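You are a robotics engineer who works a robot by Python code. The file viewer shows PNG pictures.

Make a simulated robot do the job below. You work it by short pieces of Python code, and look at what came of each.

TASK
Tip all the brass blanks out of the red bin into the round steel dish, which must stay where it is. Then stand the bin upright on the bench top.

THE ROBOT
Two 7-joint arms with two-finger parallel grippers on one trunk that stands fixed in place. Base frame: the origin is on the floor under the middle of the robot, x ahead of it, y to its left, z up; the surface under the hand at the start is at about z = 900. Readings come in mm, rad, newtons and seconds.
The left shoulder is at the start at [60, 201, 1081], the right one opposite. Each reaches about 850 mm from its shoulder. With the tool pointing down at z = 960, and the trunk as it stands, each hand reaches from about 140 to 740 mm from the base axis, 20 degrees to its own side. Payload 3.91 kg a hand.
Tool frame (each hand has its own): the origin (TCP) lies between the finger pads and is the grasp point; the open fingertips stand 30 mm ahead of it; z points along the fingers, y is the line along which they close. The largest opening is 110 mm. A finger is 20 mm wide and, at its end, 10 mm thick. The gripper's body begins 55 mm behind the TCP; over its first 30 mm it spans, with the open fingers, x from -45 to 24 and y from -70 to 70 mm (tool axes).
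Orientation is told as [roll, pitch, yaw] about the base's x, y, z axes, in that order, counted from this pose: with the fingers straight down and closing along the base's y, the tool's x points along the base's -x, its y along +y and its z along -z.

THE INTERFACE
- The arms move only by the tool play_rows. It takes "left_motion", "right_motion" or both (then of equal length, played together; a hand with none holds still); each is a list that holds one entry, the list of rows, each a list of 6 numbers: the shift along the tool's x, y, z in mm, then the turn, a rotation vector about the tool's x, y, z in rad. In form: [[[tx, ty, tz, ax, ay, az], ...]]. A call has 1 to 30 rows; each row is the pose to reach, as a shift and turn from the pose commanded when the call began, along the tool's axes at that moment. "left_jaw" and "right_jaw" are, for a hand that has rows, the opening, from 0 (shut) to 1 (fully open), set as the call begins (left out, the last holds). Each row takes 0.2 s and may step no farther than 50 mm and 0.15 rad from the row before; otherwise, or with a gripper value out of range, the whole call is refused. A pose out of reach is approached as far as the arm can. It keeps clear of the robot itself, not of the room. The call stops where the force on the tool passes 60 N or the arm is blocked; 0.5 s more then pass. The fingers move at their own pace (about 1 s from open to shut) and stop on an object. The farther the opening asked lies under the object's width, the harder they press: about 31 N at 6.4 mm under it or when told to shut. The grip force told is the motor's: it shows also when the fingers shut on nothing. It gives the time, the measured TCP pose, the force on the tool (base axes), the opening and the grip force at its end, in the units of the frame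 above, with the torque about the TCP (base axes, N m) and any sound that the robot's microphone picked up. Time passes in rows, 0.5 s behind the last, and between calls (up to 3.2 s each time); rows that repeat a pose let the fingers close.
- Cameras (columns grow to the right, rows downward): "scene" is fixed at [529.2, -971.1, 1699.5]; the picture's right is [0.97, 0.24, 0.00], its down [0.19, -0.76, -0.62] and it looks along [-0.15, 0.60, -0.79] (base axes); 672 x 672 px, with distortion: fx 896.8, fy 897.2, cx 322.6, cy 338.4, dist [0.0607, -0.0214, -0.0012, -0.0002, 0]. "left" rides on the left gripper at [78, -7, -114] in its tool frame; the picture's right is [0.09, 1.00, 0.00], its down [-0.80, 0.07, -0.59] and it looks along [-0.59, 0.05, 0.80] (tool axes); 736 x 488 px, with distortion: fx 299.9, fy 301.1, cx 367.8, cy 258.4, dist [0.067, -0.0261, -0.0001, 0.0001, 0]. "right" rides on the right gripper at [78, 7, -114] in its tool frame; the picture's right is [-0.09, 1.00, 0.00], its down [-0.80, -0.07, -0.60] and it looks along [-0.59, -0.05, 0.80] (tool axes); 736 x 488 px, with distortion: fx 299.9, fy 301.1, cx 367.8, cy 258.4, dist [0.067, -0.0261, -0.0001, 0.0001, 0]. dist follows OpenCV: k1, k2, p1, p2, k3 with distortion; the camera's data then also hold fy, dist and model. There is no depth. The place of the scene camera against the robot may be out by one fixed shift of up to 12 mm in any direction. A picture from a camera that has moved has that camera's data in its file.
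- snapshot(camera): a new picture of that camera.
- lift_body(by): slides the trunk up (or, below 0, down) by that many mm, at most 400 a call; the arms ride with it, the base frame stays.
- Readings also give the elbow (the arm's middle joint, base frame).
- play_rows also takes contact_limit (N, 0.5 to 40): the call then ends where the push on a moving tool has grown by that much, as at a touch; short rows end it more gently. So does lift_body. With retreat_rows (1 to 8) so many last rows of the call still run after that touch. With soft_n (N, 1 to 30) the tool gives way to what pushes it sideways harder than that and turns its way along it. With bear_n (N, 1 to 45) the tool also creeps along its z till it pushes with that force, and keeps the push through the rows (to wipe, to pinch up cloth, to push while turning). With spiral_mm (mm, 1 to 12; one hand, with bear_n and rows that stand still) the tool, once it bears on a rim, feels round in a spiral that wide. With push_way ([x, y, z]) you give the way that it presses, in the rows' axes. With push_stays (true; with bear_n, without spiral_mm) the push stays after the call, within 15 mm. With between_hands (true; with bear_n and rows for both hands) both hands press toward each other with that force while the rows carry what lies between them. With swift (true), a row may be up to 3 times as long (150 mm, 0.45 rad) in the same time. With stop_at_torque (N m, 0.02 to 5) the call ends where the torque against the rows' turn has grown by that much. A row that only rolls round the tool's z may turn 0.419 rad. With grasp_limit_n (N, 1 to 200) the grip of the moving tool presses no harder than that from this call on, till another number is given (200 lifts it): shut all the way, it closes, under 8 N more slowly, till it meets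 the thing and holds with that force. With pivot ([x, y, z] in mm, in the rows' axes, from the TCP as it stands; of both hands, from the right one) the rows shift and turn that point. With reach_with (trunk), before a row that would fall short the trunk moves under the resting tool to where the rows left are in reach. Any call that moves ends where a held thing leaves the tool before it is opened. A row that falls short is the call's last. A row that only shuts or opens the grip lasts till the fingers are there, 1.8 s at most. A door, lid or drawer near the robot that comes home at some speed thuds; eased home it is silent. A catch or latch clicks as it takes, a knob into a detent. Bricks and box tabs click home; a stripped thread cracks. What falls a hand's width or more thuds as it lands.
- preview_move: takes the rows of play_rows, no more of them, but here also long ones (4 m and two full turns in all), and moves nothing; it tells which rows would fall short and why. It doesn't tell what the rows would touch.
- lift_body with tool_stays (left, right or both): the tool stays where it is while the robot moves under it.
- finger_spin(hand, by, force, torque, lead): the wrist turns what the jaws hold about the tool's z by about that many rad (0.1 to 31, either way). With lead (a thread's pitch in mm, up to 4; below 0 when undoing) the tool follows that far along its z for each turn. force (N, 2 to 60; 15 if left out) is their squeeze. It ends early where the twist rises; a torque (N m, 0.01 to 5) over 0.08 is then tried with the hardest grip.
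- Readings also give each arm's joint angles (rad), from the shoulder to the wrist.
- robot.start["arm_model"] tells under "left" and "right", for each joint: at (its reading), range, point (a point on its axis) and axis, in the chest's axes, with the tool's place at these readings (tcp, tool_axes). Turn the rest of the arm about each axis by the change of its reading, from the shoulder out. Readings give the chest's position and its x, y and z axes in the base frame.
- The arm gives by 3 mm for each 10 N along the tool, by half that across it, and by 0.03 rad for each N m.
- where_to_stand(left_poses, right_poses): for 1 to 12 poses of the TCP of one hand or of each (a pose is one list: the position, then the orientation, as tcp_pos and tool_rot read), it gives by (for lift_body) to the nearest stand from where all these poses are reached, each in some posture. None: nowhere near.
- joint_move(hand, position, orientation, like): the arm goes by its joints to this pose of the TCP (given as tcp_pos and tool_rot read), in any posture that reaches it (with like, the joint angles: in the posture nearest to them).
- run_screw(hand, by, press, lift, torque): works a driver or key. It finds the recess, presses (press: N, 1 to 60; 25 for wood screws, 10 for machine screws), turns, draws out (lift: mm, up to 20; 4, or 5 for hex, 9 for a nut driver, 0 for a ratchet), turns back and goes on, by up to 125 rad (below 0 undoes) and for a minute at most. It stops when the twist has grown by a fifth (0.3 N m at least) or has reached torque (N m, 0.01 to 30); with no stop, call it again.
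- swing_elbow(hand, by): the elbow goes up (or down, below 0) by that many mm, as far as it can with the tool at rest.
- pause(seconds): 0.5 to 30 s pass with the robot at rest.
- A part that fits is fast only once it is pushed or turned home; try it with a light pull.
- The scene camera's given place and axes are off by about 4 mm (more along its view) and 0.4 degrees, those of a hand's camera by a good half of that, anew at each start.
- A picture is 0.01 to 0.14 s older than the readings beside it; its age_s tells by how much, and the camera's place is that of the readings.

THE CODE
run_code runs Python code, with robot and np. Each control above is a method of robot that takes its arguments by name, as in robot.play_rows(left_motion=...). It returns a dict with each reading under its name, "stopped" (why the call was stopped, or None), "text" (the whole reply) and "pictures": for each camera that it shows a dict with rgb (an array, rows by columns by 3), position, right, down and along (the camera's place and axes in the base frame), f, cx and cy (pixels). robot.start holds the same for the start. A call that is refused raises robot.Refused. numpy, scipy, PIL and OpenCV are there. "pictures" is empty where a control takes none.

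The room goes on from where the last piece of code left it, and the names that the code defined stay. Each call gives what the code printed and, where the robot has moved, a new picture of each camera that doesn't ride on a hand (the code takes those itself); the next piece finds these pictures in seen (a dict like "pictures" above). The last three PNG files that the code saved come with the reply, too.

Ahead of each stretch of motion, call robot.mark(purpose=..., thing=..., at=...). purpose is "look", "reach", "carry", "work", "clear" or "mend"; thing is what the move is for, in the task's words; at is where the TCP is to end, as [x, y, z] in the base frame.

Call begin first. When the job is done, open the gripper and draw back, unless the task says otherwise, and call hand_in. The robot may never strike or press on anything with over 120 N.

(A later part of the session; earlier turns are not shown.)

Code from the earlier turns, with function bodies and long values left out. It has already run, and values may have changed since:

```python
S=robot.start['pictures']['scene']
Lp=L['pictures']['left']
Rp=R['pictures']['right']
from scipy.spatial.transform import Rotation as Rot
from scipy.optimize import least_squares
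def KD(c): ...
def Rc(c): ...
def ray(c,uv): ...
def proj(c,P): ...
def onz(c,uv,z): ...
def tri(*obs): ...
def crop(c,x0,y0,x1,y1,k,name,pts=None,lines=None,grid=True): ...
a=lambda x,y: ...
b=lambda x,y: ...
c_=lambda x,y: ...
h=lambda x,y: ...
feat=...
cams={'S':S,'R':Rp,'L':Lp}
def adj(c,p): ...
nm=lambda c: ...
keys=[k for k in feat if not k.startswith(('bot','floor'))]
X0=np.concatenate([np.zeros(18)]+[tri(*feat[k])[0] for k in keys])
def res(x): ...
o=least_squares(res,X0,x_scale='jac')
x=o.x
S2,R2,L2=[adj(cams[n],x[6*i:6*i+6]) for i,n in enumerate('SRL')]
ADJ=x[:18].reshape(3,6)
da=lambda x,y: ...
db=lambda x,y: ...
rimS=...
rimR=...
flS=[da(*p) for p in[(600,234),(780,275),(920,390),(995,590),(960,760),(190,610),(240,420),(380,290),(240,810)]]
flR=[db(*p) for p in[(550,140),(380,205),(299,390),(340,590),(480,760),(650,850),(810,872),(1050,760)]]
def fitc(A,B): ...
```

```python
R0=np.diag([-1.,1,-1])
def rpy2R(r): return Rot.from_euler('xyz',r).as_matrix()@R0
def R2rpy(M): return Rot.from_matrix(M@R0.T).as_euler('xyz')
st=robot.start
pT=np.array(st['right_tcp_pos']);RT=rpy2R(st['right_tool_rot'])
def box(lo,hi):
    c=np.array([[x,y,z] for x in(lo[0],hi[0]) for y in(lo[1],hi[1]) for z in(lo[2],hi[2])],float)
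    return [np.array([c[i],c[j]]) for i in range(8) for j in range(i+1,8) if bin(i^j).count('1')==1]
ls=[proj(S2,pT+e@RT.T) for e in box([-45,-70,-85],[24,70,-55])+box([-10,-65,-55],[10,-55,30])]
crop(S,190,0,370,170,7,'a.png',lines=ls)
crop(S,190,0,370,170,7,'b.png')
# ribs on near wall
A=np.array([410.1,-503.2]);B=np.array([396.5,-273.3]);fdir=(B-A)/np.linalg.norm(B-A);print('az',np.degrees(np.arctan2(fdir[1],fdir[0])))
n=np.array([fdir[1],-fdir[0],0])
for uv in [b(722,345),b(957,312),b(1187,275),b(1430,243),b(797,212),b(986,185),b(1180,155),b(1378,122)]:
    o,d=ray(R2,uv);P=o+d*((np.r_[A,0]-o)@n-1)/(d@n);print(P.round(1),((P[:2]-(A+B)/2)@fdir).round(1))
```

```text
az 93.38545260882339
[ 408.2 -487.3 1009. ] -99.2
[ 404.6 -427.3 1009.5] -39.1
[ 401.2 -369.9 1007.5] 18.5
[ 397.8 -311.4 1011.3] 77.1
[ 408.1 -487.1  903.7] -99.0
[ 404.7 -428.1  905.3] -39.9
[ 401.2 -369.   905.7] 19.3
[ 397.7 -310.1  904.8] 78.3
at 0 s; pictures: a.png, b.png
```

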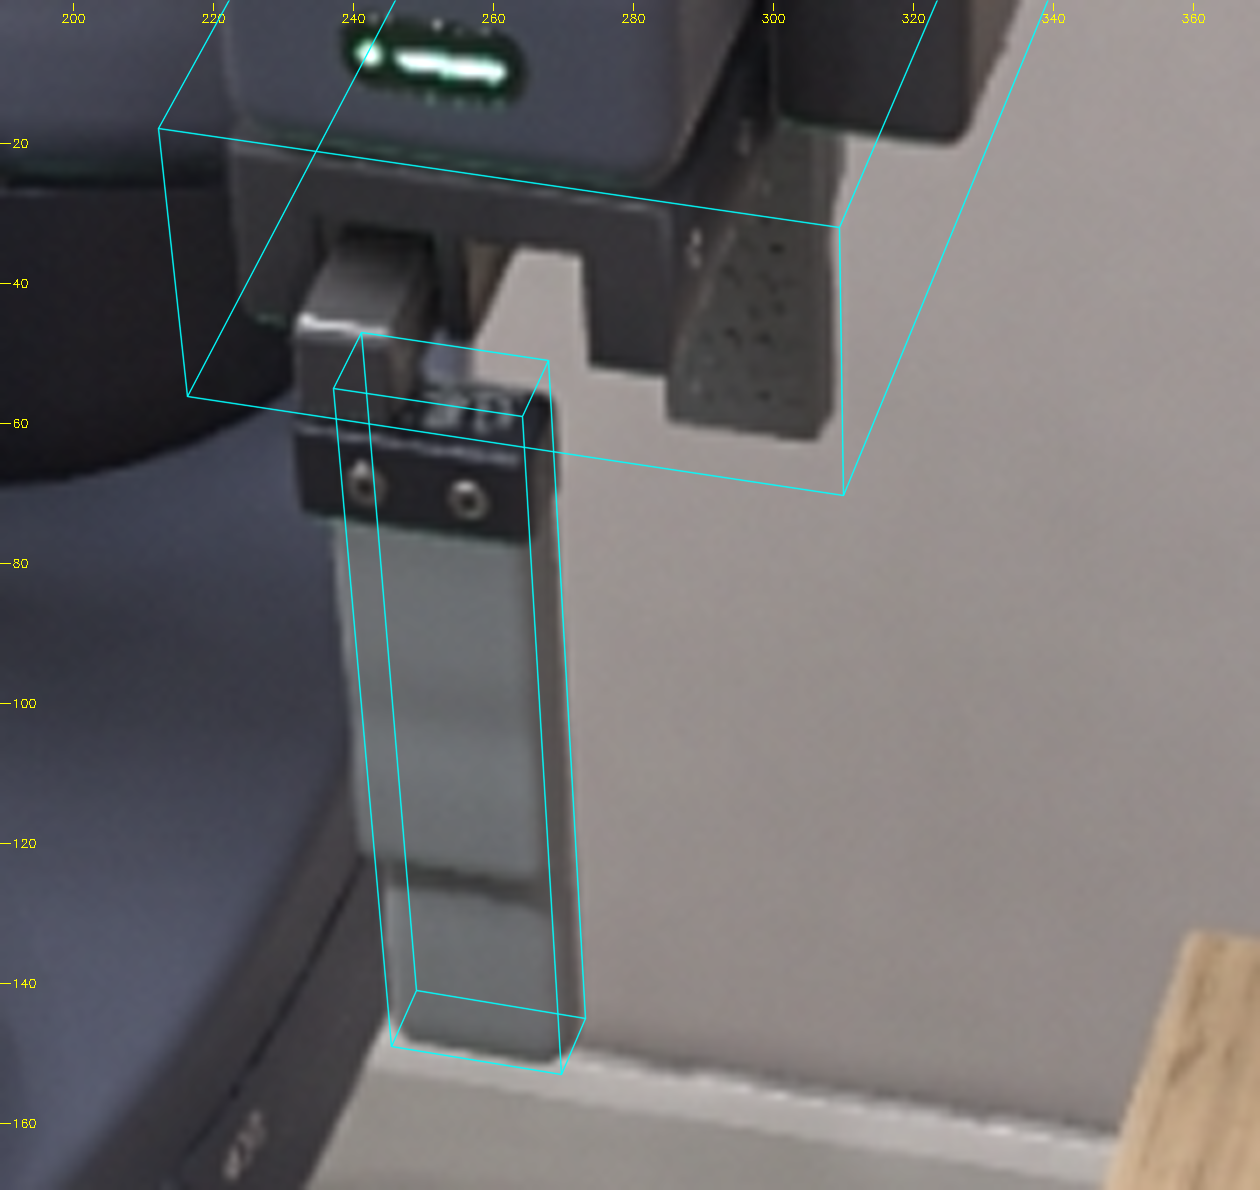

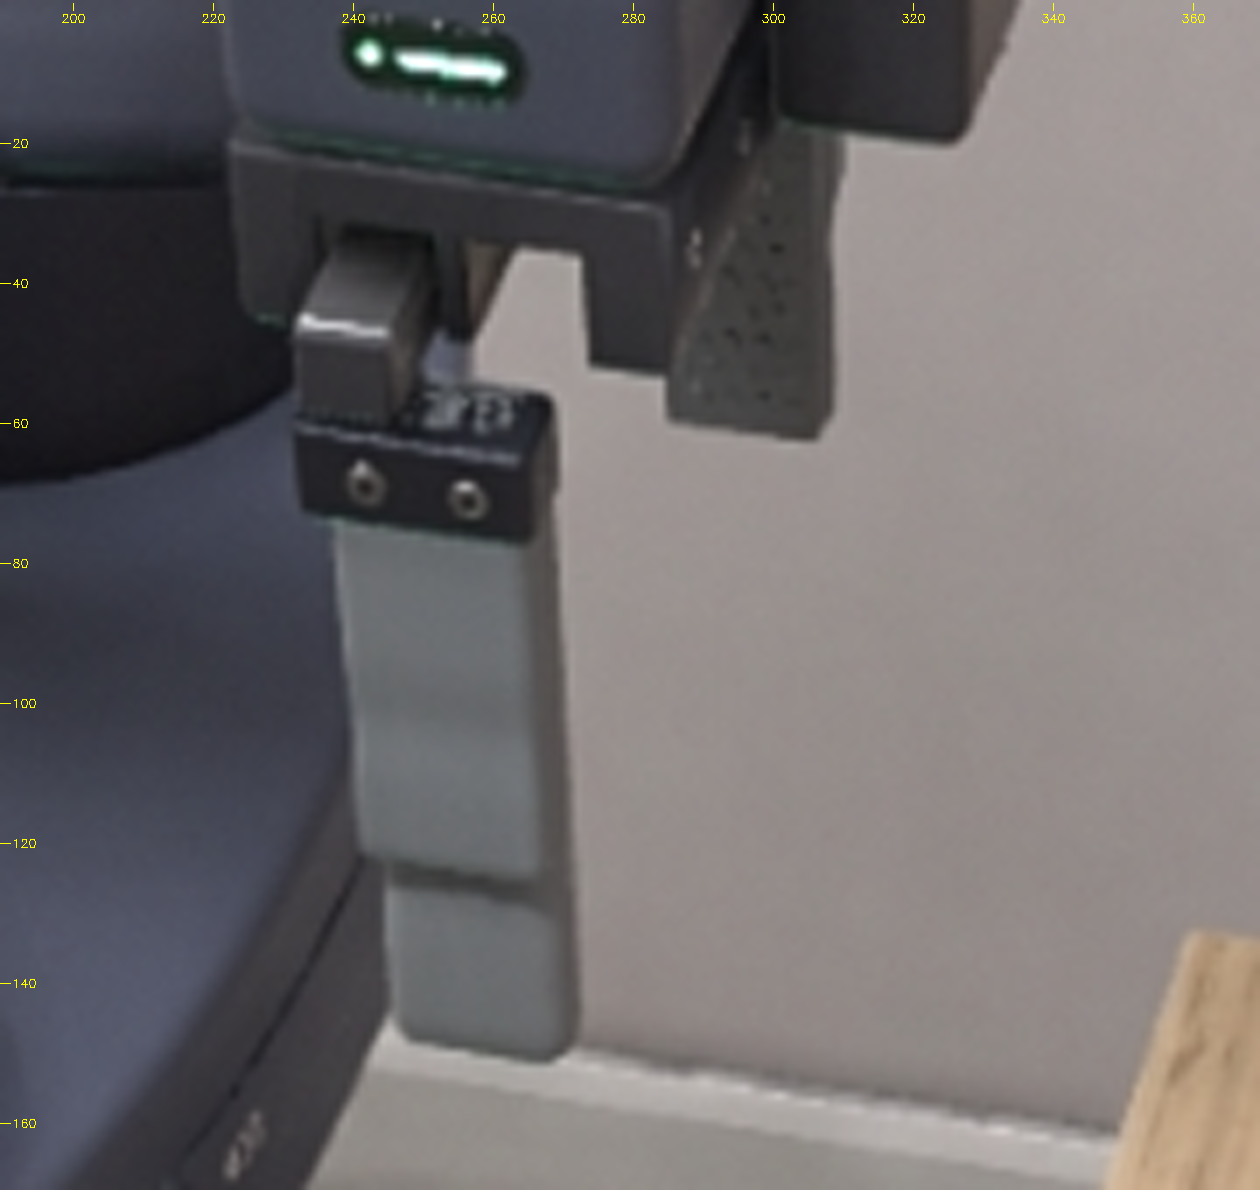

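```python
AM=st['arm_model']['right']
CH=np.array(st['chest position']);CA=np.array(st['chest axes']).T
qa=np.array(AM['at']);RG=np.array(AM['range']);PT=np.array(AM['point']);AX=np.array(AM['axis']);AX/=np.linalg.norm(AX,axis=1)[:,None]
T0=np.array(AM['tcp']);TA=np.array(AM['tool_axes']).T
def fk(q,dz=0):
    M=np.eye(3);t=np.zeros(3);pts=[]
    for i in range(7):
        pts.append(M@PT[i]+t)
        Ri=Rot.from_rotvec(AX[i]*(q[i]-qa[i])).as_matrix()
        t=t+M@(PT[i]-Ri@PT[i]);M=M@Ri
    off=CH+[0,0,dz]
    return CA@(M@T0+t)+off, CA@M@TA, np.array(pts)@CA.T+off
def ik(p,M,q0,dz=0,w=.02):
    def f(q):
        P,R_,_=fk(q,dz)
        mid=RG.mean(1);hw=(RG[:,1]-RG[:,0])/2
        return np.r_[(P-p)/20,Rot.from_matrix(R_@M.T).as_rotvec()*10,w*5*(q-q0),0.1*((q-mid)/hw)**6]
    o=least_squares(f,np.clip(q0,RG[:,0]+1e-3,RG[:,1]-1e-3),bounds=(RG[:,0],RG[:,1]))
    P,R_,pts=fk(o.x,dz)
    return o.x,np.linalg.norm(P-p),np.linalg.norm(Rot.from_matrix(R_@M.T).as_rotvec()),pts
# bin frame: x=toward far wall, y=front, z=up; origin bottom centre
BO=np.array([475.9,-384.3,900.]);AZ0=93.2
Rz=lambda d:Rot.from_euler('z',d,degrees=True).as_matrix()
Rx=lambda d:Rot.from_euler('x',d,degrees=True).as_matrix()
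Ry=lambda d:Rot.from_euler('y',d,degrees=True).as_matrix()
def binR(az,th,roll): return Rz(az-90)@Ry(roll)@Rx(-th)
def grasp(al,camfront,depth,f):
    z=np.array([0,np.sin(np.radians(al)),-np.cos(np.radians(al))])
    x=np.array([0,np.cos(np.radians(al)),np.sin(np.radians(al))])*(1 if camfront else -1)
    return np.array([-71.5,f,124.3-depth]),np.array([x,np.cross(z,x),z]).T
DISH=np.array([428,-616.])
LIPB=np.array([33,115.,69])
def pourpose(az,th,roll,zl,back,gp,gR):
    Rb=binR(az,th,roll);fh=np.array([np.cos(np.radians(az)),np.sin(np.radians(az))])
    o=np.r_[DISH-back*fh,zl]-Rb@LIPB
    return o+Rb@gp,Rb@gR
for camfront in(1,0):
  for al in(30,):
    gp,gR=grasp(al,camfront,25,-12)
    Rb=binR(AZ0,0,0)
    for az in(50,70,93,115):
        q=qa.copy()
        for s in(.3,.6,1):
            M=Rot.from_rotvec(Rot.from_matrix(Rb@gR@RT.T).as_rotvec()*s).as_matrix()@RT
            q,e,er,pts=ik(pT+(BO+Rb@gp-pT)*s,M,q)
        if az==50: print('cam',camfront,'al',al,'grasp',q.round(2),round(e,1),round(er,3))
        for th,roll,zl in((30,10,1030),(60,20,1010),(90,20,985),(110,20,985),(130,20,990)):
            p,M=pourpose(az,th,roll,zl,30,gp,gR)
            q,e,er,pts=ik(p,M,q)
            print('   az',az,'th',th,p.round(),q.round(2),round(e,1),round(er,3),'el',pts[3].round(),'wr',pts[5].round())
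```

```text
cam 1 al 30 grasp [ 0.48  0.44 -0.2   1.51  0.21  1.33  0.8 ] 0.0 0.0
   az 50 th 30 [ 281. -655. 1137.] [ 0.71  0.46 -0.5   0.82 -0.    1.75  1.14] 0.0 0.0 el [ 173. -397. 1332.] wr [ 308. -678. 1338.]
   az 50 th 60 [ 342. -632. 1163.] [ 0.33  0.65 -0.75  0.71 -0.38  1.83  1.21] 0.0 0.0 el [ 252. -356. 1311.] wr [ 455. -592. 1330.]
   az 50 th 90 [ 386. -581. 1140.] [-0.05  0.77 -0.93  1.06 -0.72  1.63  1.48] 0.0 0.0 el [ 295. -273. 1312.] wr [ 527. -467. 1236.]
   az 50 th 110 [ 408. -545. 1123.] [-0.2   0.95 -1.04  1.23 -0.87  1.57  1.65] 0.0 0.0 el [ 328. -217. 1285.] wr [ 547. -398. 1157.]
   az 50 th 130 [ 421. -513. 1099.] [-0.28  1.17 -1.12  1.36 -0.99  1.54  1.81] 0.0 0.0 el [ 358. -165. 1236.] wr [ 542. -350. 1065.]
   az 70 th 30 [ 303. -703. 1137.] [ 0.86  0.69 -0.42  0.38  0.    1.92  0.78] 0.2 0.001 el [ 199. -444. 1270.] wr [ 337. -715. 1338.]
   az 70 th 60 [ 353. -660. 1163.] [ 0.34  0.58 -0.62  0.8  -0.53  1.62  0.98] 0.0 0.0 el [ 233. -356. 1326.] wr [ 445. -585. 1330.]
   az 70 th 90 [ 377. -597. 1140.] [-0.07  0.52 -0.72  1.38 -1.08  1.37  1.53] 0.0 0.0 el [ 227. -291. 1360.] wr [ 470. -442. 1236.]
   az 70 th 110 [ 385. -556. 1123.] [-0.23  0.63 -0.79  1.63 -1.35  1.39  1.88] 0.0 0.0 el [ 254. -252. 1353.] wr [ 466. -370. 1157.]
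   az 70 th 130 [ 386. -521. 1099.] [-0.3   0.85 -0.87  1.8  -1.52  1.46  2.21] 0.0 0.0 el [ 302. -207. 1316.] wr [ 444. -327. 1065.]
   az 93 th 30 [ 347. -745. 1137.] [ 0.9   0.87 -0.4   0.03 -0.01  1.94  0.41] 17.1 0.081 el [ 219. -466. 1217.] wr [ 367. -715. 1332.]
   az 93 th 60 [ 376. -686. 1163.] [ 0.35  0.51 -0.54  0.89 -0.58  1.37  0.69] 0.0 0.0 el [ 215. -356. 1338.] wr [ 432. -581. 1330.]
   az 93 th 90 [ 373. -619. 1140.] [ 0.05  0.28 -0.51  1.64 -1.43  1.08  1.51] 0.0 0.0 el [ 153. -317. 1384.] wr [ 399. -439. 1236.]
   az 93 th 110 [ 365. -577. 1123.] [-0.02  0.31 -0.52  1.97 -1.91  1.24  2.03] 0.0 0.0 el [ 163. -310. 1384.] wr [ 367. -375. 1157.]
   az 93 th 130 [ 353. -545. 1099.] [ 0.    0.52 -0.57  2.16 -2.2   1.55  2.47] 0.0 0.0 el [ 227. -302. 1357.] wr [ 330. -344. 1065.]
   az 115 th 30 [ 402. -766. 1137.] [ 0.84  0.9  -0.42  0.03 -0.03  1.8   0.09] 32.4 0.161 el [ 236. -457. 1213.] wr [ 400. -698. 1324.]
   az 115 th 60 [ 406. -700. 1163.] [ 0.36  0.48 -0.53  0.94 -0.51  1.14  0.35] 0.0 0.0 el [ 204. -355. 1345.] wr [ 418. -582. 1330.]
   az 115 th 90 [ 378. -639. 1140.] [ 0.22  0.13 -0.44  1.77 -1.67  0.69  1.42] 0.1 0.001 el [ 103. -325. 1393.] wr [ 335. -463. 1237.]
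   az 115 th 110 [ 355. -604. 1123.] [ 0.3   0.12 -0.4   2.12 -2.5   0.93  2.2 ] 0.0 0.0 el [  97. -327. 1393.] wr [ 281. -416. 1157.]
   az 115 th 130 [ 331. -578. 1099.] [-0.05  0.53 -1.04  2.3  -2.86  1.42  2.94] 0.3 0.003 el [ 230. -293. 1358.] wr [ 236. -400. 1065.]
cam 0 al 30 grasp [ 0.67  0.43  0.07  1.51  0.1   1.32 -2.26] 0.0 0.0
   az 50 th 30 [ 281. -655. 1137.] [ 0.84  0.44 -0.24  0.82 -0.13  1.75 -1.94] 0.0 0.0 el [ 155. -407. 1332.] wr [ 308. -678. 1339.]
   az 50 th 60 [ 342. -632. 1163.] [ 0.41  0.61 -0.51  0.71 -0.54  1.86 -1.87] 0.0 0.0 el [ 237. -369. 1314.] wr [ 455. -592. 1330.]
   az 50 th 90 [ 386. -581. 1140.] [ 0.04  0.71 -0.7   1.06 -0.87  1.7  -1.59] 0.0 0.0 el [ 278. -298. 1319.] wr [ 527. -467. 1237.]
   az 50 th 110 [ 408. -545. 1123.] [-0.13  0.87 -0.85  1.23 -1.01  1.65 -1.43] 0.0 0.0 el [ 315. -245. 1298.] wr [ 547. -398. 1157.]
   az 50 th 130 [ 421. -513. 1099.] [-0.23  1.08 -0.97  1.36 -1.11  1.63 -1.28] 0.0 0.0 el [ 350. -191. 1253.] wr [ 542. -350. 1065.]
   az 70 th 30 [ 303. -703. 1137.] [ 0.91  0.68 -0.21  0.38 -0.16  1.92 -2.32] 0.2 0.001 el [ 190. -449. 1271.] wr [ 336. -715. 1338.]
   az 70 th 60 [ 353. -660. 1163.] [ 0.45  0.55 -0.37  0.8  -0.68  1.66 -2.1 ] 0.0 0.0 el [ 218. -371. 1326.] wr [ 445. -585. 1330.]
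   az 70 th 90 [ 377. -597. 1140.] [ 0.11  0.47 -0.42  1.38 -1.21  1.47 -1.56] 0.0 0.0 el [ 210. -321. 1359.] wr [ 470. -442. 1237.]
   az 70 th 110 [ 385. -556. 1123.] [-0.04  0.55 -0.51  1.63 -1.48  1.53 -1.24] 0.0 0.0 el [ 237. -292. 1354.] wr [ 466. -370. 1157.]
   az 70 th 130 [ 386. -521. 1099.] [-0.16  0.76 -0.64  1.8  -1.63  1.62 -0.94] 0.0 0.0 el [ 288. -251. 1325.] wr [ 444. -327. 1065.]
   az 93 th 30 [ 347. -745. 1137.] [ 0.91  0.87 -0.21  0.03 -0.2   1.94 -2.72] 17.1 0.081 el [ 218. -466. 1217.] wr [ 367. -715. 1332.]
   az 93 th 60 [ 376. -686. 1163.] [ 0.49  0.49 -0.28  0.89 -0.74  1.41 -2.39] 0.0 0.0 el [ 199. -373. 1337.] wr [ 431. -581. 1330.]
   az 93 th 90 [ 373. -619. 1140.] [ 0.28  0.26 -0.23  1.64 -1.49  1.15 -1.63] 0.0 0.0 el [ 142. -335. 1380.] wr [ 399. -439. 1237.]
   az 93 th 110 [ 365. -577. 1123.] [ 0.22  0.29 -0.24  1.97 -1.95  1.32 -1.15] 0.0 0.0 el [ 152. -331. 1379.] wr [ 367. -375. 1157.]
   az 93 th 130 [ 353. -545. 1099.] [ 0.17  0.48 -0.37  2.16 -2.25  1.63 -0.73] 0.0 0.0 el [ 213. -328. 1354.] wr [ 330. -344. 1065.]
   az 115 th 30 [ 402. -766. 1137.] [ 0.87  0.89  0.75  0.06 -1.16  1.8  -3.  ] 32.5 0.162 el [ 229. -462. 1213.] wr [ 401. -697. 1324.]
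   az 115 th 60 [ 406. -700. 1163.] [ 1.05  0.52  0.78  0.94 -1.26  1.41 -2.56] 0.0 0.0 el [ 142. -438. 1307.] wr [ 418. -582. 1330.]
   az 115 th 90 [ 378. -639. 1140.] [ 1.26  0.16  0.73  1.77 -1.77  0.85 -1.76] 0.0 0.0 el [  75. -363. 1378.] wr [ 335. -463. 1237.]
   az 115 th 110 [ 355. -604. 1123.] [ 1.36  0.14  0.74  2.12 -2.49  1.02 -1.08] 0.0 0.0 el [  69. -360. 1379.] wr [ 281. -416. 1157.]
   az 115 th 130 [ 331. -578. 1099.] [-0.04  0.53 -1.03  2.3  -2.86  1.42 -0.21] 0.4 0.004 el [ 228. -294. 1359.] wr [ 236. -400. 1065.]
at 0 s; pictures: none, as the robot has not moved
```

```python
from scipy.spatial.transform import Slerp
last=st
def cur(r=None):
    r=r or last
    return np.array(r['right_tcp_pos']),rpy2R(r['right_tool_rot'])
def torows(poses,base=None):
    p0,M0=base or cur()
    return [[float(v) for v in np.r_[M0.T@(p-p0),Rot.from_matrix(M0.T@M).as_rotvec()]] for p,M in poses]
def steps(poses,base=None):
    pp=[base or cur()]+list(poses)
    return (max(np.linalg.norm(a[0]-b[0]) for a,b in zip(pp,pp[1:])),max(Rot.from_matrix(a[1].T@b[1]).magnitude() for a,b in zip(pp,pp[1:])))
def ease(t,a=.25):
    t=np.clip(t,0,1);v=1/(1-a)
    return np.where(t<a,v*t*t/(2*a),np.where(t>1-a,1-v*(1-t)**2/(2*a),v*(t-a/2)))
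def rint(M0,M1,s): return M0@Rot.from_rotvec(Rot.from_matrix(M0.T@M1).as_rotvec()*s).as_matrix()
def play(poses,**kw):
    global last
    last=robot.play_rows(right_motion=[torows(poses)],**kw)
    print({k:last[k] for k in last if k.startswith('right') or k in('stopped','t','chest position')})
    extra=[l for l in last['text'].splitlines() if not l.startswith(('left','right','t:','trunk','chest'))]
    print(extra)
    return last
AL=27
gp,gR=grasp(AL,1,27,-19)
Rb0=binR(AZ0,0,0);G=BO+Rb0@gp;GR=Rb0@gR
pre=G-GR[:,2]*80
p0,M0=cur();N=15
ctrl=pre-GR[:,2]*60
poses=[]
for i in range(1,N+1):
    s=float(ease(i/N,.2));poses.append(((1-s)**2*p0+2*s*(1-s)*ctrl+s*s*pre,rint(M0,GR,s)))
print(G,pre,steps(poses))
full=[(pre,GR),(G,GR),(G+[0,0,70],GR)]+[pourpose(70,th,ro,zl,30,gp,gR) for th,ro,zl in((50,15,1020),(70,20,1000),(90,20,985),(110,20,985),(130,20,990),(140,20,995))]
print(robot.preview_move(right_motion=[torows(full)])['text'])
```

```text
[ 405.57209396 -407.26161213  997.3       ] [ 407.59948859 -443.52422185 1068.58052194] (np.float64(25.00290019216085), 0.1309242335780713)
every row is in reach
at 0 s; pictures: scene
```

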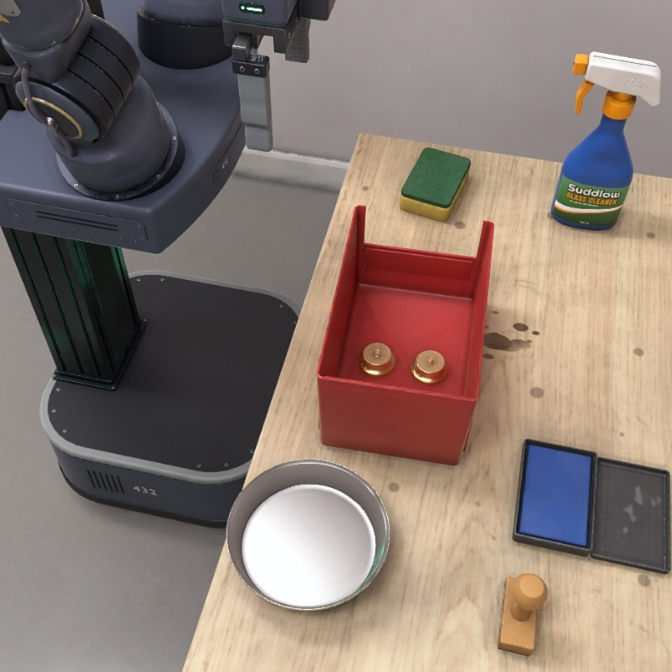

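```python
gp,gR=grasp(AL,1,27,-13)
G=BO+Rb0@gp;GR=Rb0@gR
pre=G-GR[:,2]*80
ctrl=pre-GR[:,2]*60
N=14;poses=[]
for i in range(1,N+1):
    s=float(ease(i/N,.2));poses.append(((1-s)**2*p0+2*s*(1-s)*ctrl+s*s*pre,rint(M0,GR,s)))
print(steps(poses))
robot.mark(purpose='reach',thing='red bin',at=G.round().tolist())
play(poses,right_jaw=0.36)
def hand():
    c=robot.snapshot(camera='right')['pictures']['right'];return c
H1=hand()
def binlines(o,Rb):
    w,l,hh=73,115.5,124.3
    segs=[[(-w,-l,hh),(-w,l,hh)],[(w,-l,hh),(w,l,hh)],[(-w,-l,hh),(w,-l,hh)],[(-62.5,l,69),(62.5,l,69)],[(-62.5,l,69),(-62.5,l,hh),(-w,l,hh),(-w,l,0),(w,l,0),(w,l,hh),(62.5,l,hh),(62.5,l,69)],[(-w,l,0),(-w,-l,0),(w,-l,0),(w,l,0)],[(-w,-l,0),(-w,-l,hh)],[(w,-l,0),(w,-l,hh)]]
    out=[]
    for s in segs:
        s=np.array(s,float);d=np.concatenate([np.linspace(a,b,12) for a,b in zip(s,s[1:])]);out.append(o+d@Rb.T)
    return out
def vis(c,ls):
    out=[]
    for l in ls:
        q=(l-np.array(c['position']))@Rc(c).T
        ok=(q[:,2]>10)&(np.hypot(q[:,0],q[:,1])<1.45*q[:,2])
        if ok.sum()>1: out.append(proj(c,l[ok]))
    return out
crop(H1,0,0,736,488,2,'a.png',lines=vis(H1,binlines(BO,Rb0)))
```

```text
(np.float64(25.834432395873375), 0.14027596454793315)
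{'stopped': None, 't': 4.0, 'right_tcp_pos': [407.7, -436.0, 1069.5], 'right_tool_rot': [0.002, 0.472, -1.513], 'right_wrist_force': [-0.2, -0.1, 0.4], 'right_wrist_torque': [-0.04, -0.03, 0.02], 'right_gripper_width': 40.0, 'right_grasp_force': 0.1, 'right_joint angles': [0.454, 0.368, -0.227, 1.342, 0.161, 1.534, 0.833], 'right_elbow': [169.2, -356.4, 1361.9], "right joints allow a turn about the tool's z of": [2.269, -4.014], 'chest position': [0.7, -0.7, 1081.1]}
[]
at 4 s; pictures: scene, a.png
```

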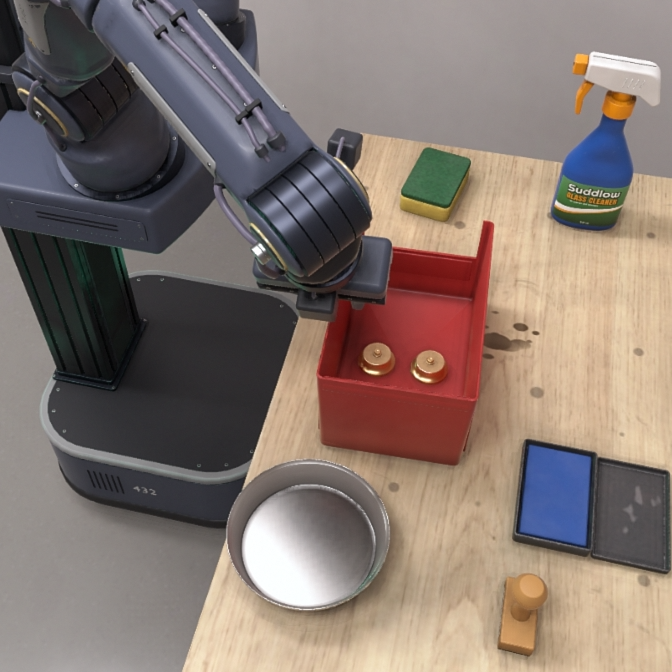

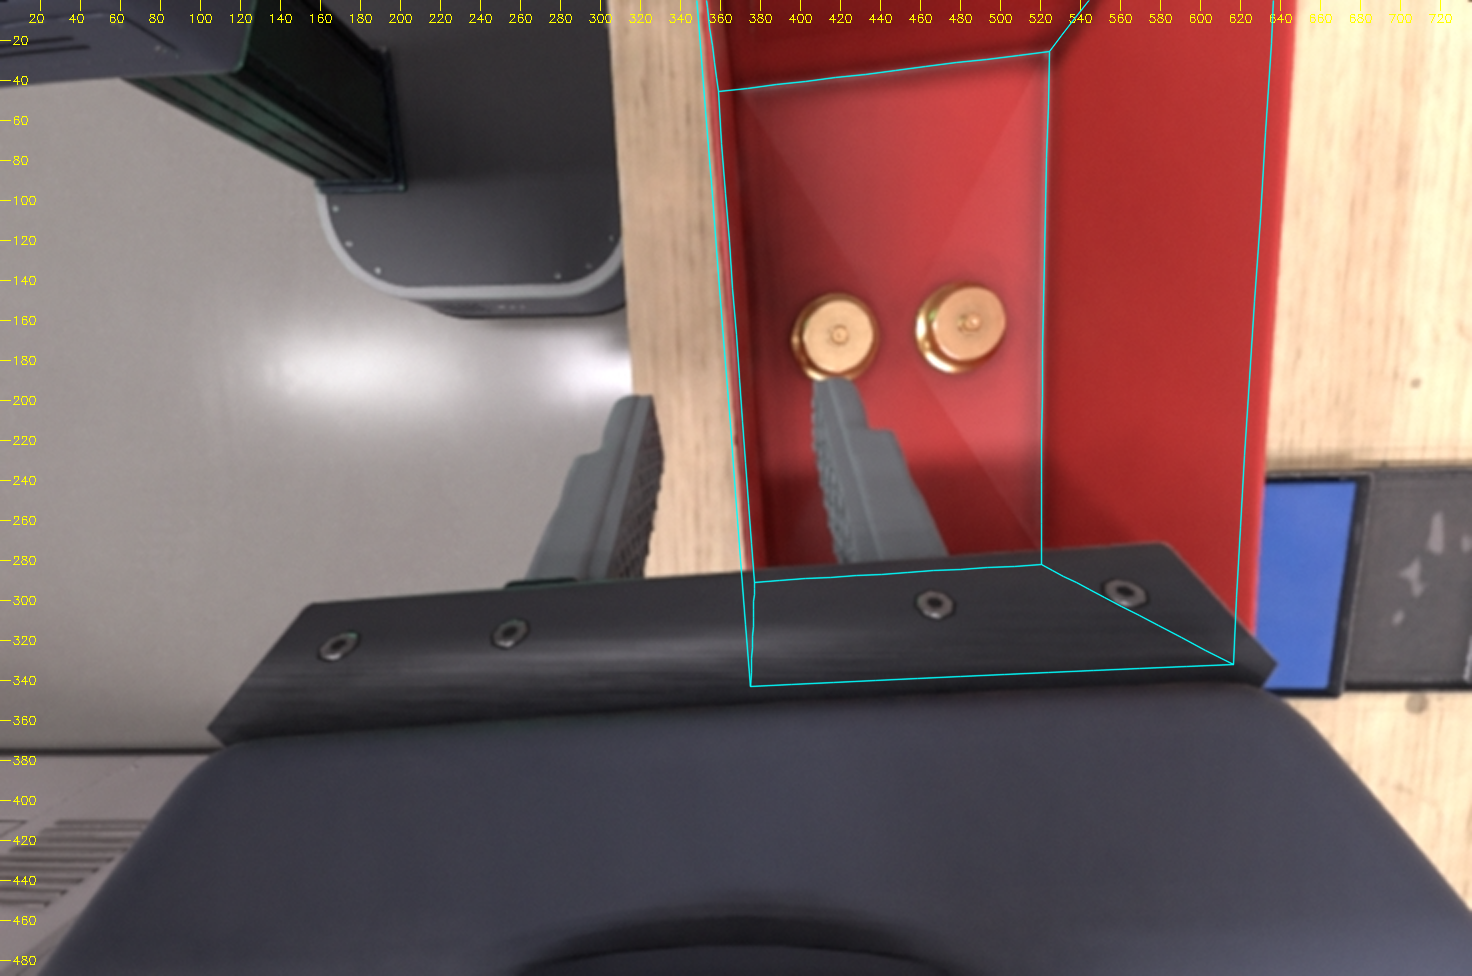

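```python
def redness(c):
    im=c['rgb'].astype(float);return (im[...,0]-im[...,1])/(im[...,0]+im[...,1]+1)
from scipy.ndimage import map_coordinates
def edgepts(c,P0,P1,sign,n=14,rng=9,s0=.08,s1=.92):
    im=c['rgb'].astype(float)[...,1];out=[]
    for s in np.linspace(s0,s1,n):
        u=proj(c,[P0+(P1-P0)*s,P0+(P1-P0)*(s+.01)]);t=u[1]-u[0];t/=np.linalg.norm(t);nn=np.array([-t[1],t[0]])
        ds=np.arange(-rng,rng+.01,.25);pp=u[0]+ds[:,None]*nn
        if pp.min()<1 or pp[:,1].max()>im.shape[0]-2: continue
        g=np.abs(np.gradient(map_coordinates(im,[pp[:,1],pp[:,0]],order=3)))
        out.append(pp[np.argmax(g)])
    return out
W=lambda x,y,z:BO+Rb0@np.array([x,y,z],float)
E=[]
E+=[('H',+1,u) for u in edgepts(H1,W(77,-15,124.3),W(77,85,124.3),1)]
E+=[('H',-1,u) for u in edgepts(H1,W(-74,-50,124.3),W(-74,85,124.3),1)]
E+=[('S',+1,u) for u in edgepts(S2,W(75,-115,124.3),W(75,115,124.3),1,rng=4)]
E+=[('S',-1,u) for u in edgepts(S2,W(-75,-115,124.3),W(-75,115,124.3),1,rng=4)]
E+=[('L',+1,u) for u in edgepts(L2,W(75,60,124.3),W(75,115,124.3),1,rng=4)]
E+=[('R',+1,u) for u in edgepts(R2,W(75,-60,124.3),W(75,115,124.3),1,rng=4)]
CC={'H':H1,'S':S2,'L':L2,'R':R2}
for n in 'HSLR':
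    for sg in(1,-1):
        v=[Rb0.T@(onz(CC[n],u,1024.3)-BO) for m,s,u in E if m==n and s==sg]
        if v: print(n,sg,np.array(v)[:,0].round(1),np.array(v)[[0,-1],1].round())
print(tri((H1,h(840,335)),(S2,a(387,806)),(L2,c_(418,400))),tri((H1,h(971,322)),(S2,a(652,847)),(L2,c_(557,658))))
print(onz(H1,h(840,335),924.5),onz(H1,h(971,322),924.5))
crop(H1,290,0,520,300,4,'a.png')
```

```text
H 1 [78.7 78.7 78.6 78.6 78.8 78.8 78.8 78.7 78.7 78.9 78.7] [-7. 57.]
H -1 [-71.7 -71.7 -71.8 -71.8 -69.6 -71.8 -71.8 -72.  -69.6 -71.8 -71.8 -71.8
 -71.8 -72.1] [-39.  74.]
S 1 [75.  72.7 72.5 74.3 72.4 72.2 74.8 74.3 74.5 74.8 74.8 74.7 74.2 74. ] [-97.  97.]
S -1 [-74.8 -74.5 -74.5 -74.3 -74.8 -74.5 -74.5 -74.5 -74.5 -74.5 -74.5 -74.5
 -74.7 -74.7] [-97.  97.]
L 1 [73.8 73.8 73.8 73.8 74.2 74.2 74.2 74.2 74.2 73.8 73.8 73.8 73.8 73.8] [ 65. 111.]
R 1 [74.  75.  75.  74.5 74.5 74.5 74.5 75.  74.5 74.5 74.5 75.  75.  75. ] [-46. 101.]
(array([ 447.7, -384.5,  925. ]), [2.9, 1.2, 1.8]) (array([ 505.1, -381.3,  924.7]), [2.6, 1.6, 1.1])
[ 450.33017318 -383.01922568  924.5       ] [ 507.42091708 -379.65453401  924.5       ]
at 4 s; pictures: a.png
```

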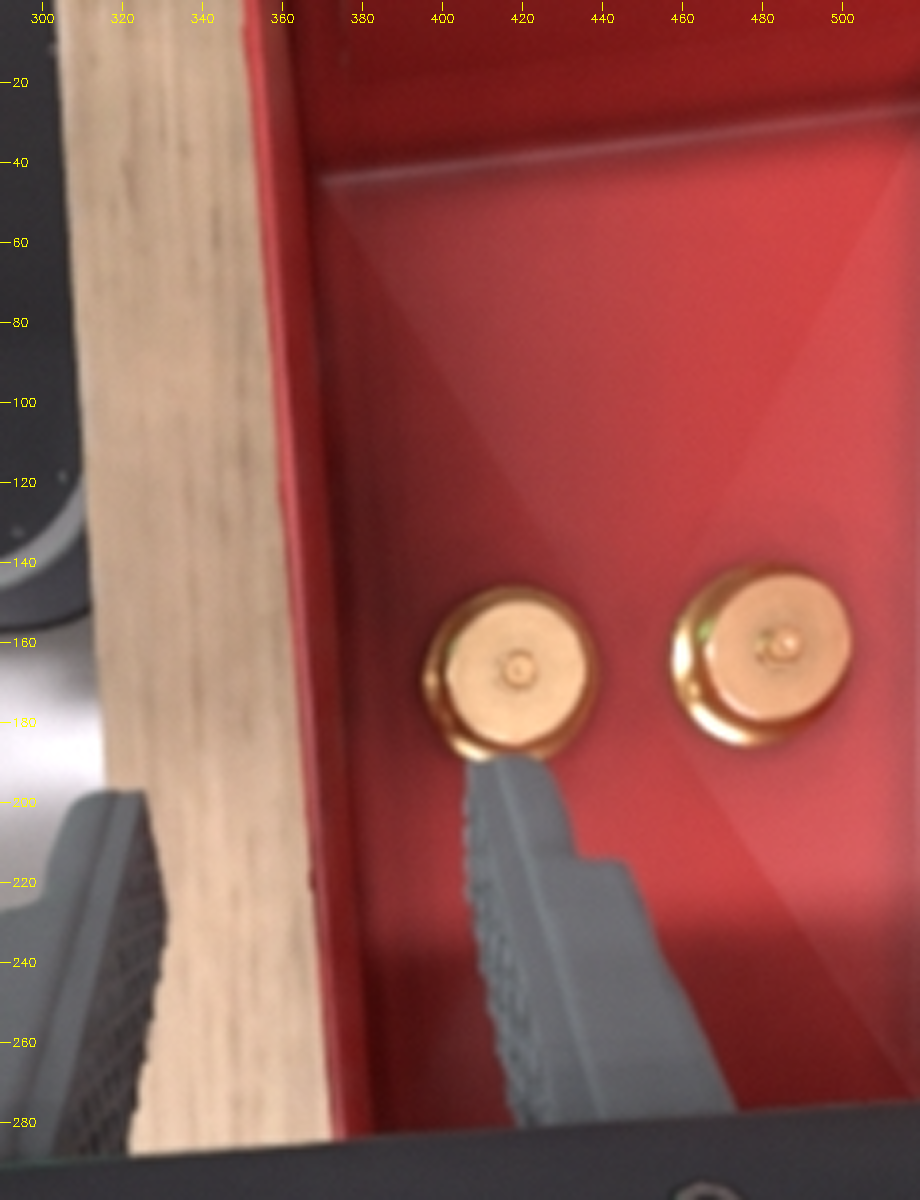

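```python
p0,M0=cur();N=6
poses=[(p0+(G-p0)*float(ease(i/N,.35)),GR) for i in range(1,N+1)]
robot.mark(purpose='reach',thing='red bin',at=G.round().tolist())
r1=play(poses)
F0=np.array(r1['right_wrist_force']);TQ0=np.array(r1['right_wrist_torque'])
if r1['stopped'] is None and np.linalg.norm(F0)<3:
    last=robot.play_rows(right_motion=[[[0,0,0,0,0,0]]],right_jaw=0.0);print(last['text'])
H2=hand();crop(H2,0,0,736,488,2,'a.png',lines=vis(H2,binlines(BO,Rb0)))
```

```text
{'stopped': None, 't': 5.7, 'right_tcp_pos': [404.3, -401.0, 997.4], 'right_tool_rot': [0.002, 0.472, -1.512], 'right_wrist_force': [-0.3, 0.0, 1.2], 'right_wrist_torque': [0.02, -0.02, 0.01], 'right_gripper_width': 40.0, 'right_grasp_force': 0.0, 'right_joint angles': [0.44, 0.408, -0.222, 1.555, 0.176, 1.285, 0.812], 'right_elbow': [180.5, -361.5, 1351.8], "right joints allow a turn about the tool's z of": [2.967, -4.887], 'chest position': [0.8, -0.6, 1081.1]}
[]
t: 6.6
left_tcp_pos: [377.1, -0.8, 1233.7]
left_tool_rot: [0.002, -0.001, -0.002]
left_wrist_force: [0.2, -0.1, -0.2]
left_mean force: [-0.09, 0.14, -0.21]
left_wrist_torque: [0.0, 0.01, -0.06]
left_gripper_width: 109.8
left_grasp_force: 0.1
left_joint angles: [-0.838, 0.412, -0.084, 1.293, -0.22, 1.681, 0.759]
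left_elbow: [149.2, 211.5, 1405.5]
right_tcp_pos: [403.7, -400.9, 998.8]
right_tool_rot: [0.019, 0.474, -1.506]
right_wrist_force: [0.5, -0.8, 0.4]
right_mean force: [0.45, -0.39, 0.46]
right_wrist_torque: [-0.07, -0.55, -0.04]
right_gripper_width: 3.0
right_grasp_force: 31.1
right_joint angles: [0.445, 0.401, -0.218, 1.562, 0.185, 1.274, 0.799]
right_elbow: [179.0, -362.2, 1354.1]
right joints allow a turn about the tool's z of: [2.967, -4.887]
trunk travel left (down, up): [-525.0, 65.0]
chest position: [0.8, -0.7, 1081.1]
chest axes: [[1.0, 0.0, -0.0015], [0.0, 1.0, 0.0011], [0.0015, -0.0011, 1.0]]
at 7 s; pictures: scene, a.png
```

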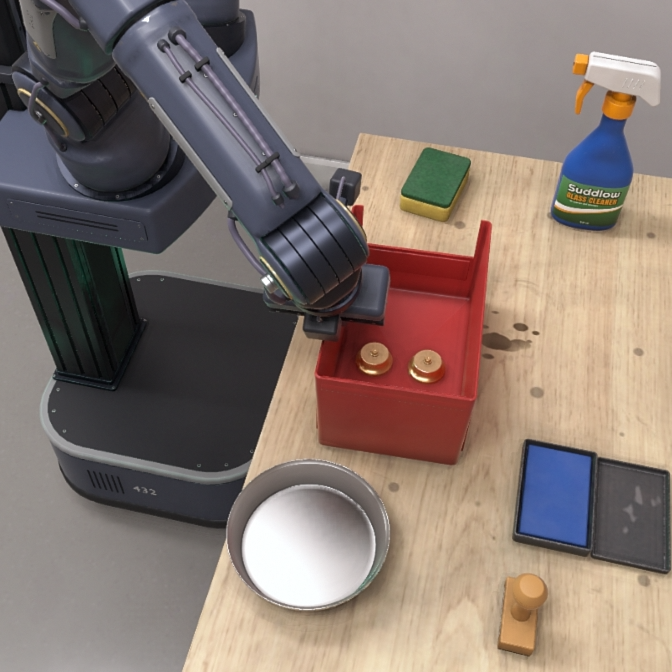

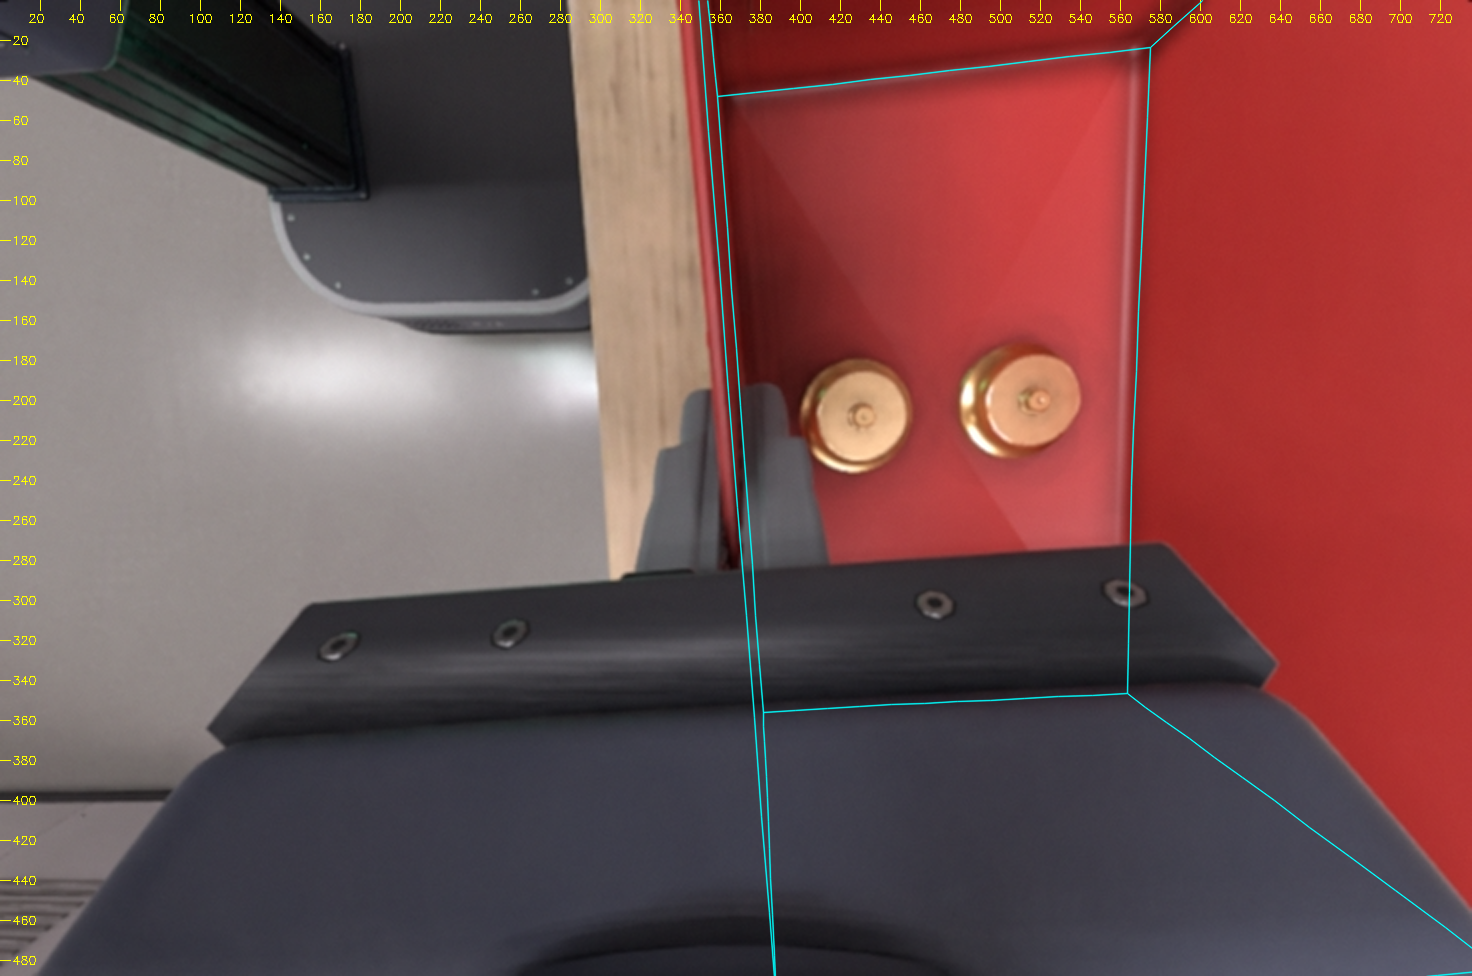

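```python
GRASP_READ=cur()
base=(G.copy(),GR.copy())
N=7
up=G+np.array([0,-8,80.])
poses=[(G+(up-G)*float(ease(i/N,.4)),GR) for i in range(1,N+1)]
robot.mark(purpose='carry',thing='red bin',at=up.round().tolist())
last=robot.play_rows(right_motion=[torows(poses,base)]);print(last['text'])
CMD=poses[-1]
H3=hand();crop(H3,0,0,736,488,2,'a.png')
```

```text
t: 8.4
left_tcp_pos: [377.5, -0.6, 1233.1]
left_tool_rot: [0.002, 0.001, -0.002]
left_wrist_force: [-0.2, -0.1, 0.7]
left_wrist_torque: [0.01, 0.01, -0.04]
left_gripper_width: 109.8
left_grasp_force: 0.0
left_joint angles: [-0.838, 0.41, -0.086, 1.295, -0.222, 1.679, 0.757]
left_elbow: [150.7, 213.1, 1406.6]
right_tcp_pos: [404.5, -408.6, 1076.5]
right_tool_rot: [-0.014, 0.471, -1.518]
right_wrist_force: [0.0, -0.3, -6.1]
right_wrist_torque: [-0.05, 0.39, 0.01]
right_gripper_width: 3.0
right_grasp_force: 31.0
right_joint angles: [0.394, 0.321, -0.222, 1.415, 0.147, 1.511, 0.897]
right_elbow: [159.3, -352.1, 1369.2]
right joints allow a turn about the tool's z of: [2.269, -4.014]
trunk travel left (down, up): [-525.0, 65.0]
chest position: [1.7, -0.5, 1080.9]
chest axes: [[1.0, 0.0, -0.0018], [0.0, 1.0, 0.0013], [0.0018, -0.0013, 1.0]]
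at 8 s; pictures: scene, a.png
```

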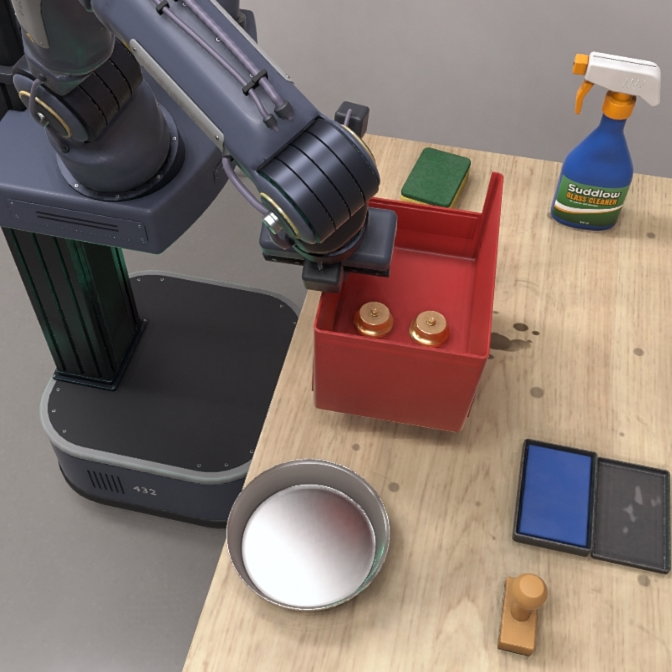

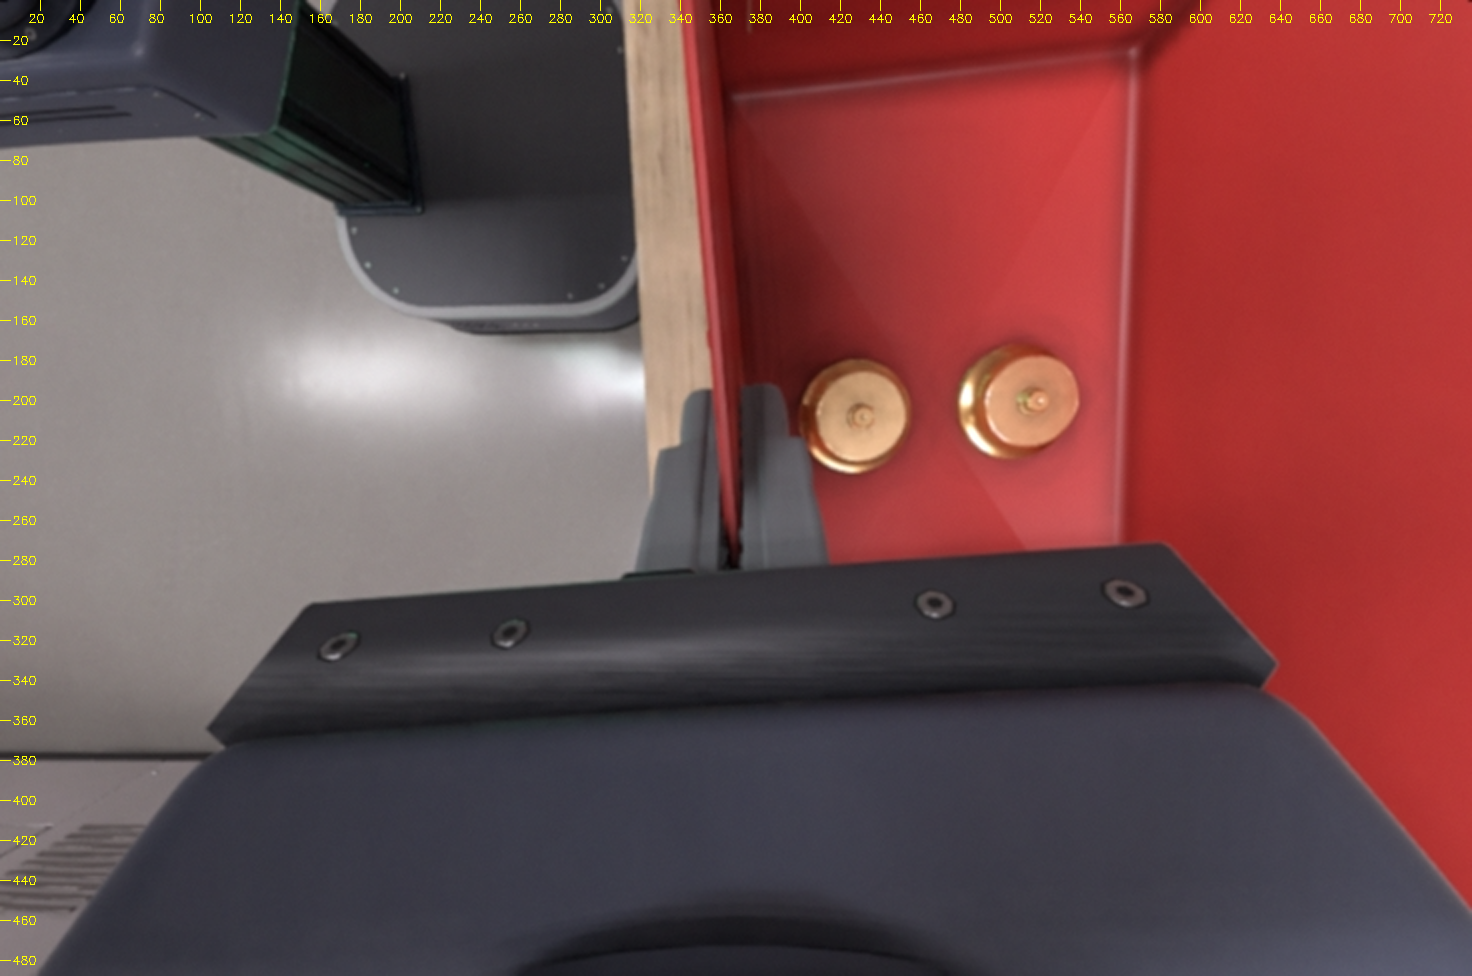

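```python
pg,Mg=GRASP_READ
BO1=BO+np.array([-2.5,0,0])
gp=Rb0.T@(pg-BO1);gR=Rb0.T@Mg
print(gp)
def binpose(p,M):
    Rb=M@gR.T;return p-Rb@gp,Rb
def surf():
    P=[];w,l=75,117
    for x in np.linspace(-w,w,31):
        for y in np.linspace(-l,l,47): P.append((x,y,0))
        for z in np.linspace(0,124,26):
            P.append((x,-l,z))
            if z<=70 or abs(x)>=62: P.append((x,l,z))
    for y in np.linspace(-l,l,47):
        for z in np.linspace(0,124,26): P+=[(-w,y,z),(w,y,z)]
    return np.array(P)
BP=surf()
ang=np.linspace(0,2*np.pi,120)
RIM=np.c_[DISH[0]+75*np.cos(ang),DISH[1]+75*np.sin(ang),np.full(120,943.)]
from scipy.spatial import cKDTree
rt=cKDTree(RIM)
def report(p,M,bl=((53,93,13),(16,93,13))):
    o,Rb=binpose(p,M);Pw=o+BP@Rb.T
    tq=np.cross(o+Rb@[0,-5,45]-p,[0,0,-3.3])+sum(np.cross(o+Rb@np.array(b_)-p,[0,0,-1.35]) for b_ in bl)
    low=Pw[np.argmin(Pw[:,2])]
    ex=[(o+Rb@np.array([x,116,69.])-np.r_[DISH,0]).round() for x in(53,16)]
    return 'tcp %s rimclr %.0f low %s tq %s exits %s %s camz %.0f'%(p.round(),rt.query(Pw)[0].min(),(low-np.r_[DISH,0]).round(),(M.T@tq/1000).round(2),*ex,(p+M@[78,7,-114])[2])
LIPB=np.array([34,116.,69])
for roll in(20,28):
  print(roll)
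  for th,zl in((60,1020),(70,1010),(80,997),(90,985),(100,978),(110,978),(120,984),(130,990)):
    print(th,report(*pourpose(70,th,roll,zl,28,gp,gR)))
S3=adj(seen['scene'],ADJ[0])
crop(S3,230,130,560,480,3,'a.png',lines=vis(S3,binlines(*binpose(*cur()))))
```

```text
[-70.51795825 -12.68335779  98.8       ]
20
60 tcp [ 354. -660. 1174.] rimclr 34 low [ -5. -91. 973.] tq [ 0.23  0.19 -0.23] exits [   7.  -32. 1014.] [ -25.  -21. 1026.] camz 1223
70 tcp [ 363. -639. 1169.] rimclr 36 low [ -3. -97. 973.] tq [ 0.18  0.27 -0.3 ] exits [   7.  -32. 1004.] [ -25.  -21. 1016.] camz 1196
80 tcp [ 371. -618. 1157.] rimclr 32 low [  -1. -102.  971.] tq [ 0.12  0.33 -0.35] exits [  7. -32. 991.] [ -25.  -21. 1003.] camz 1161
90 tcp [ 378. -596. 1142.] rimclr 27 low [   3. -104.  970.] tq [ 0.05  0.39 -0.4 ] exits [  7. -32. 979.] [-25. -21. 991.] camz 1124
100 tcp [ 383. -574. 1128.] rimclr 25 low [ 42.  12. 954.] tq [-0.03  0.44 -0.43] exits [  7. -32. 972.] [-25. -21. 984.] camz 1088
110 tcp [ 386. -554. 1118.] rimclr 29 low [ 38.  11. 945.] tq [-0.12  0.47 -0.44] exits [  7. -32. 972.] [-25. -21. 984.] camz 1057
120 tcp [ 388. -535. 1110.] rimclr 34 low [ 34.   8. 943.] tq [-0.2   0.48 -0.45] exits [  7. -32. 978.] [-25. -21. 990.] camz 1030
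130 tcp [ 388. -519. 1100.] rimclr 35 low [ 29.   4. 942.] tq [-0.28  0.49 -0.44] exits [  7. -32. 984.] [-25. -21. 996.] camz 1003
28
60 tcp [ 374. -667. 1181.] rimclr 30 low [-11. -89. 970.] tq [ 0.14  0.18 -0.2 ] exits [   6.  -32. 1011.] [ -25.  -21. 1028.] camz 1226
70 tcp [ 384. -647. 1175.] rimclr 32 low [ -8. -95. 969.] tq [ 0.09  0.25 -0.26] exits [   6.  -32. 1001.] [ -25.  -21. 1018.] camz 1200
80 tcp [ 392. -625. 1163.] rimclr 27 low [  -4. -100.  966.] tq [ 0.04  0.31 -0.32] exits [  6. -32. 988.] [ -25.  -21. 1005.] camz 1166
90 tcp [ 399. -603. 1148.] rimclr 22 low [   0. -103.  965.] tq [-0.03  0.37 -0.36] exits [  6. -32. 976.] [-25. -21. 993.] camz 1130
100 tcp [ 403. -582. 1134.] rimclr 20 low [ 38.  14. 949.] tq [-0.11  0.41 -0.39] exits [  6. -32. 969.] [-25. -21. 986.] camz 1096
110 tcp [ 405. -561. 1125.] rimclr 25 low [ 33.  13. 941.] tq [-0.18  0.44 -0.4 ] exits [  6. -32. 969.] [-25. -21. 986.] camz 1067
120 tcp [ 405. -542. 1118.] rimclr 33 low [ 28.  10. 940.] tq [-0.26  0.45 -0.41] exits [  6. -32. 975.] [-25. -21. 992.] camz 1042
130 tcp [ 403. -524. 1109.] rimclr 33 low [ 23.   6. 939.] tq [-0.34  0.46 -0.4 ] exits [  6. -32. 981.] [-25. -21. 998.] camz 1017
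at 8 s; pictures: a.png
```

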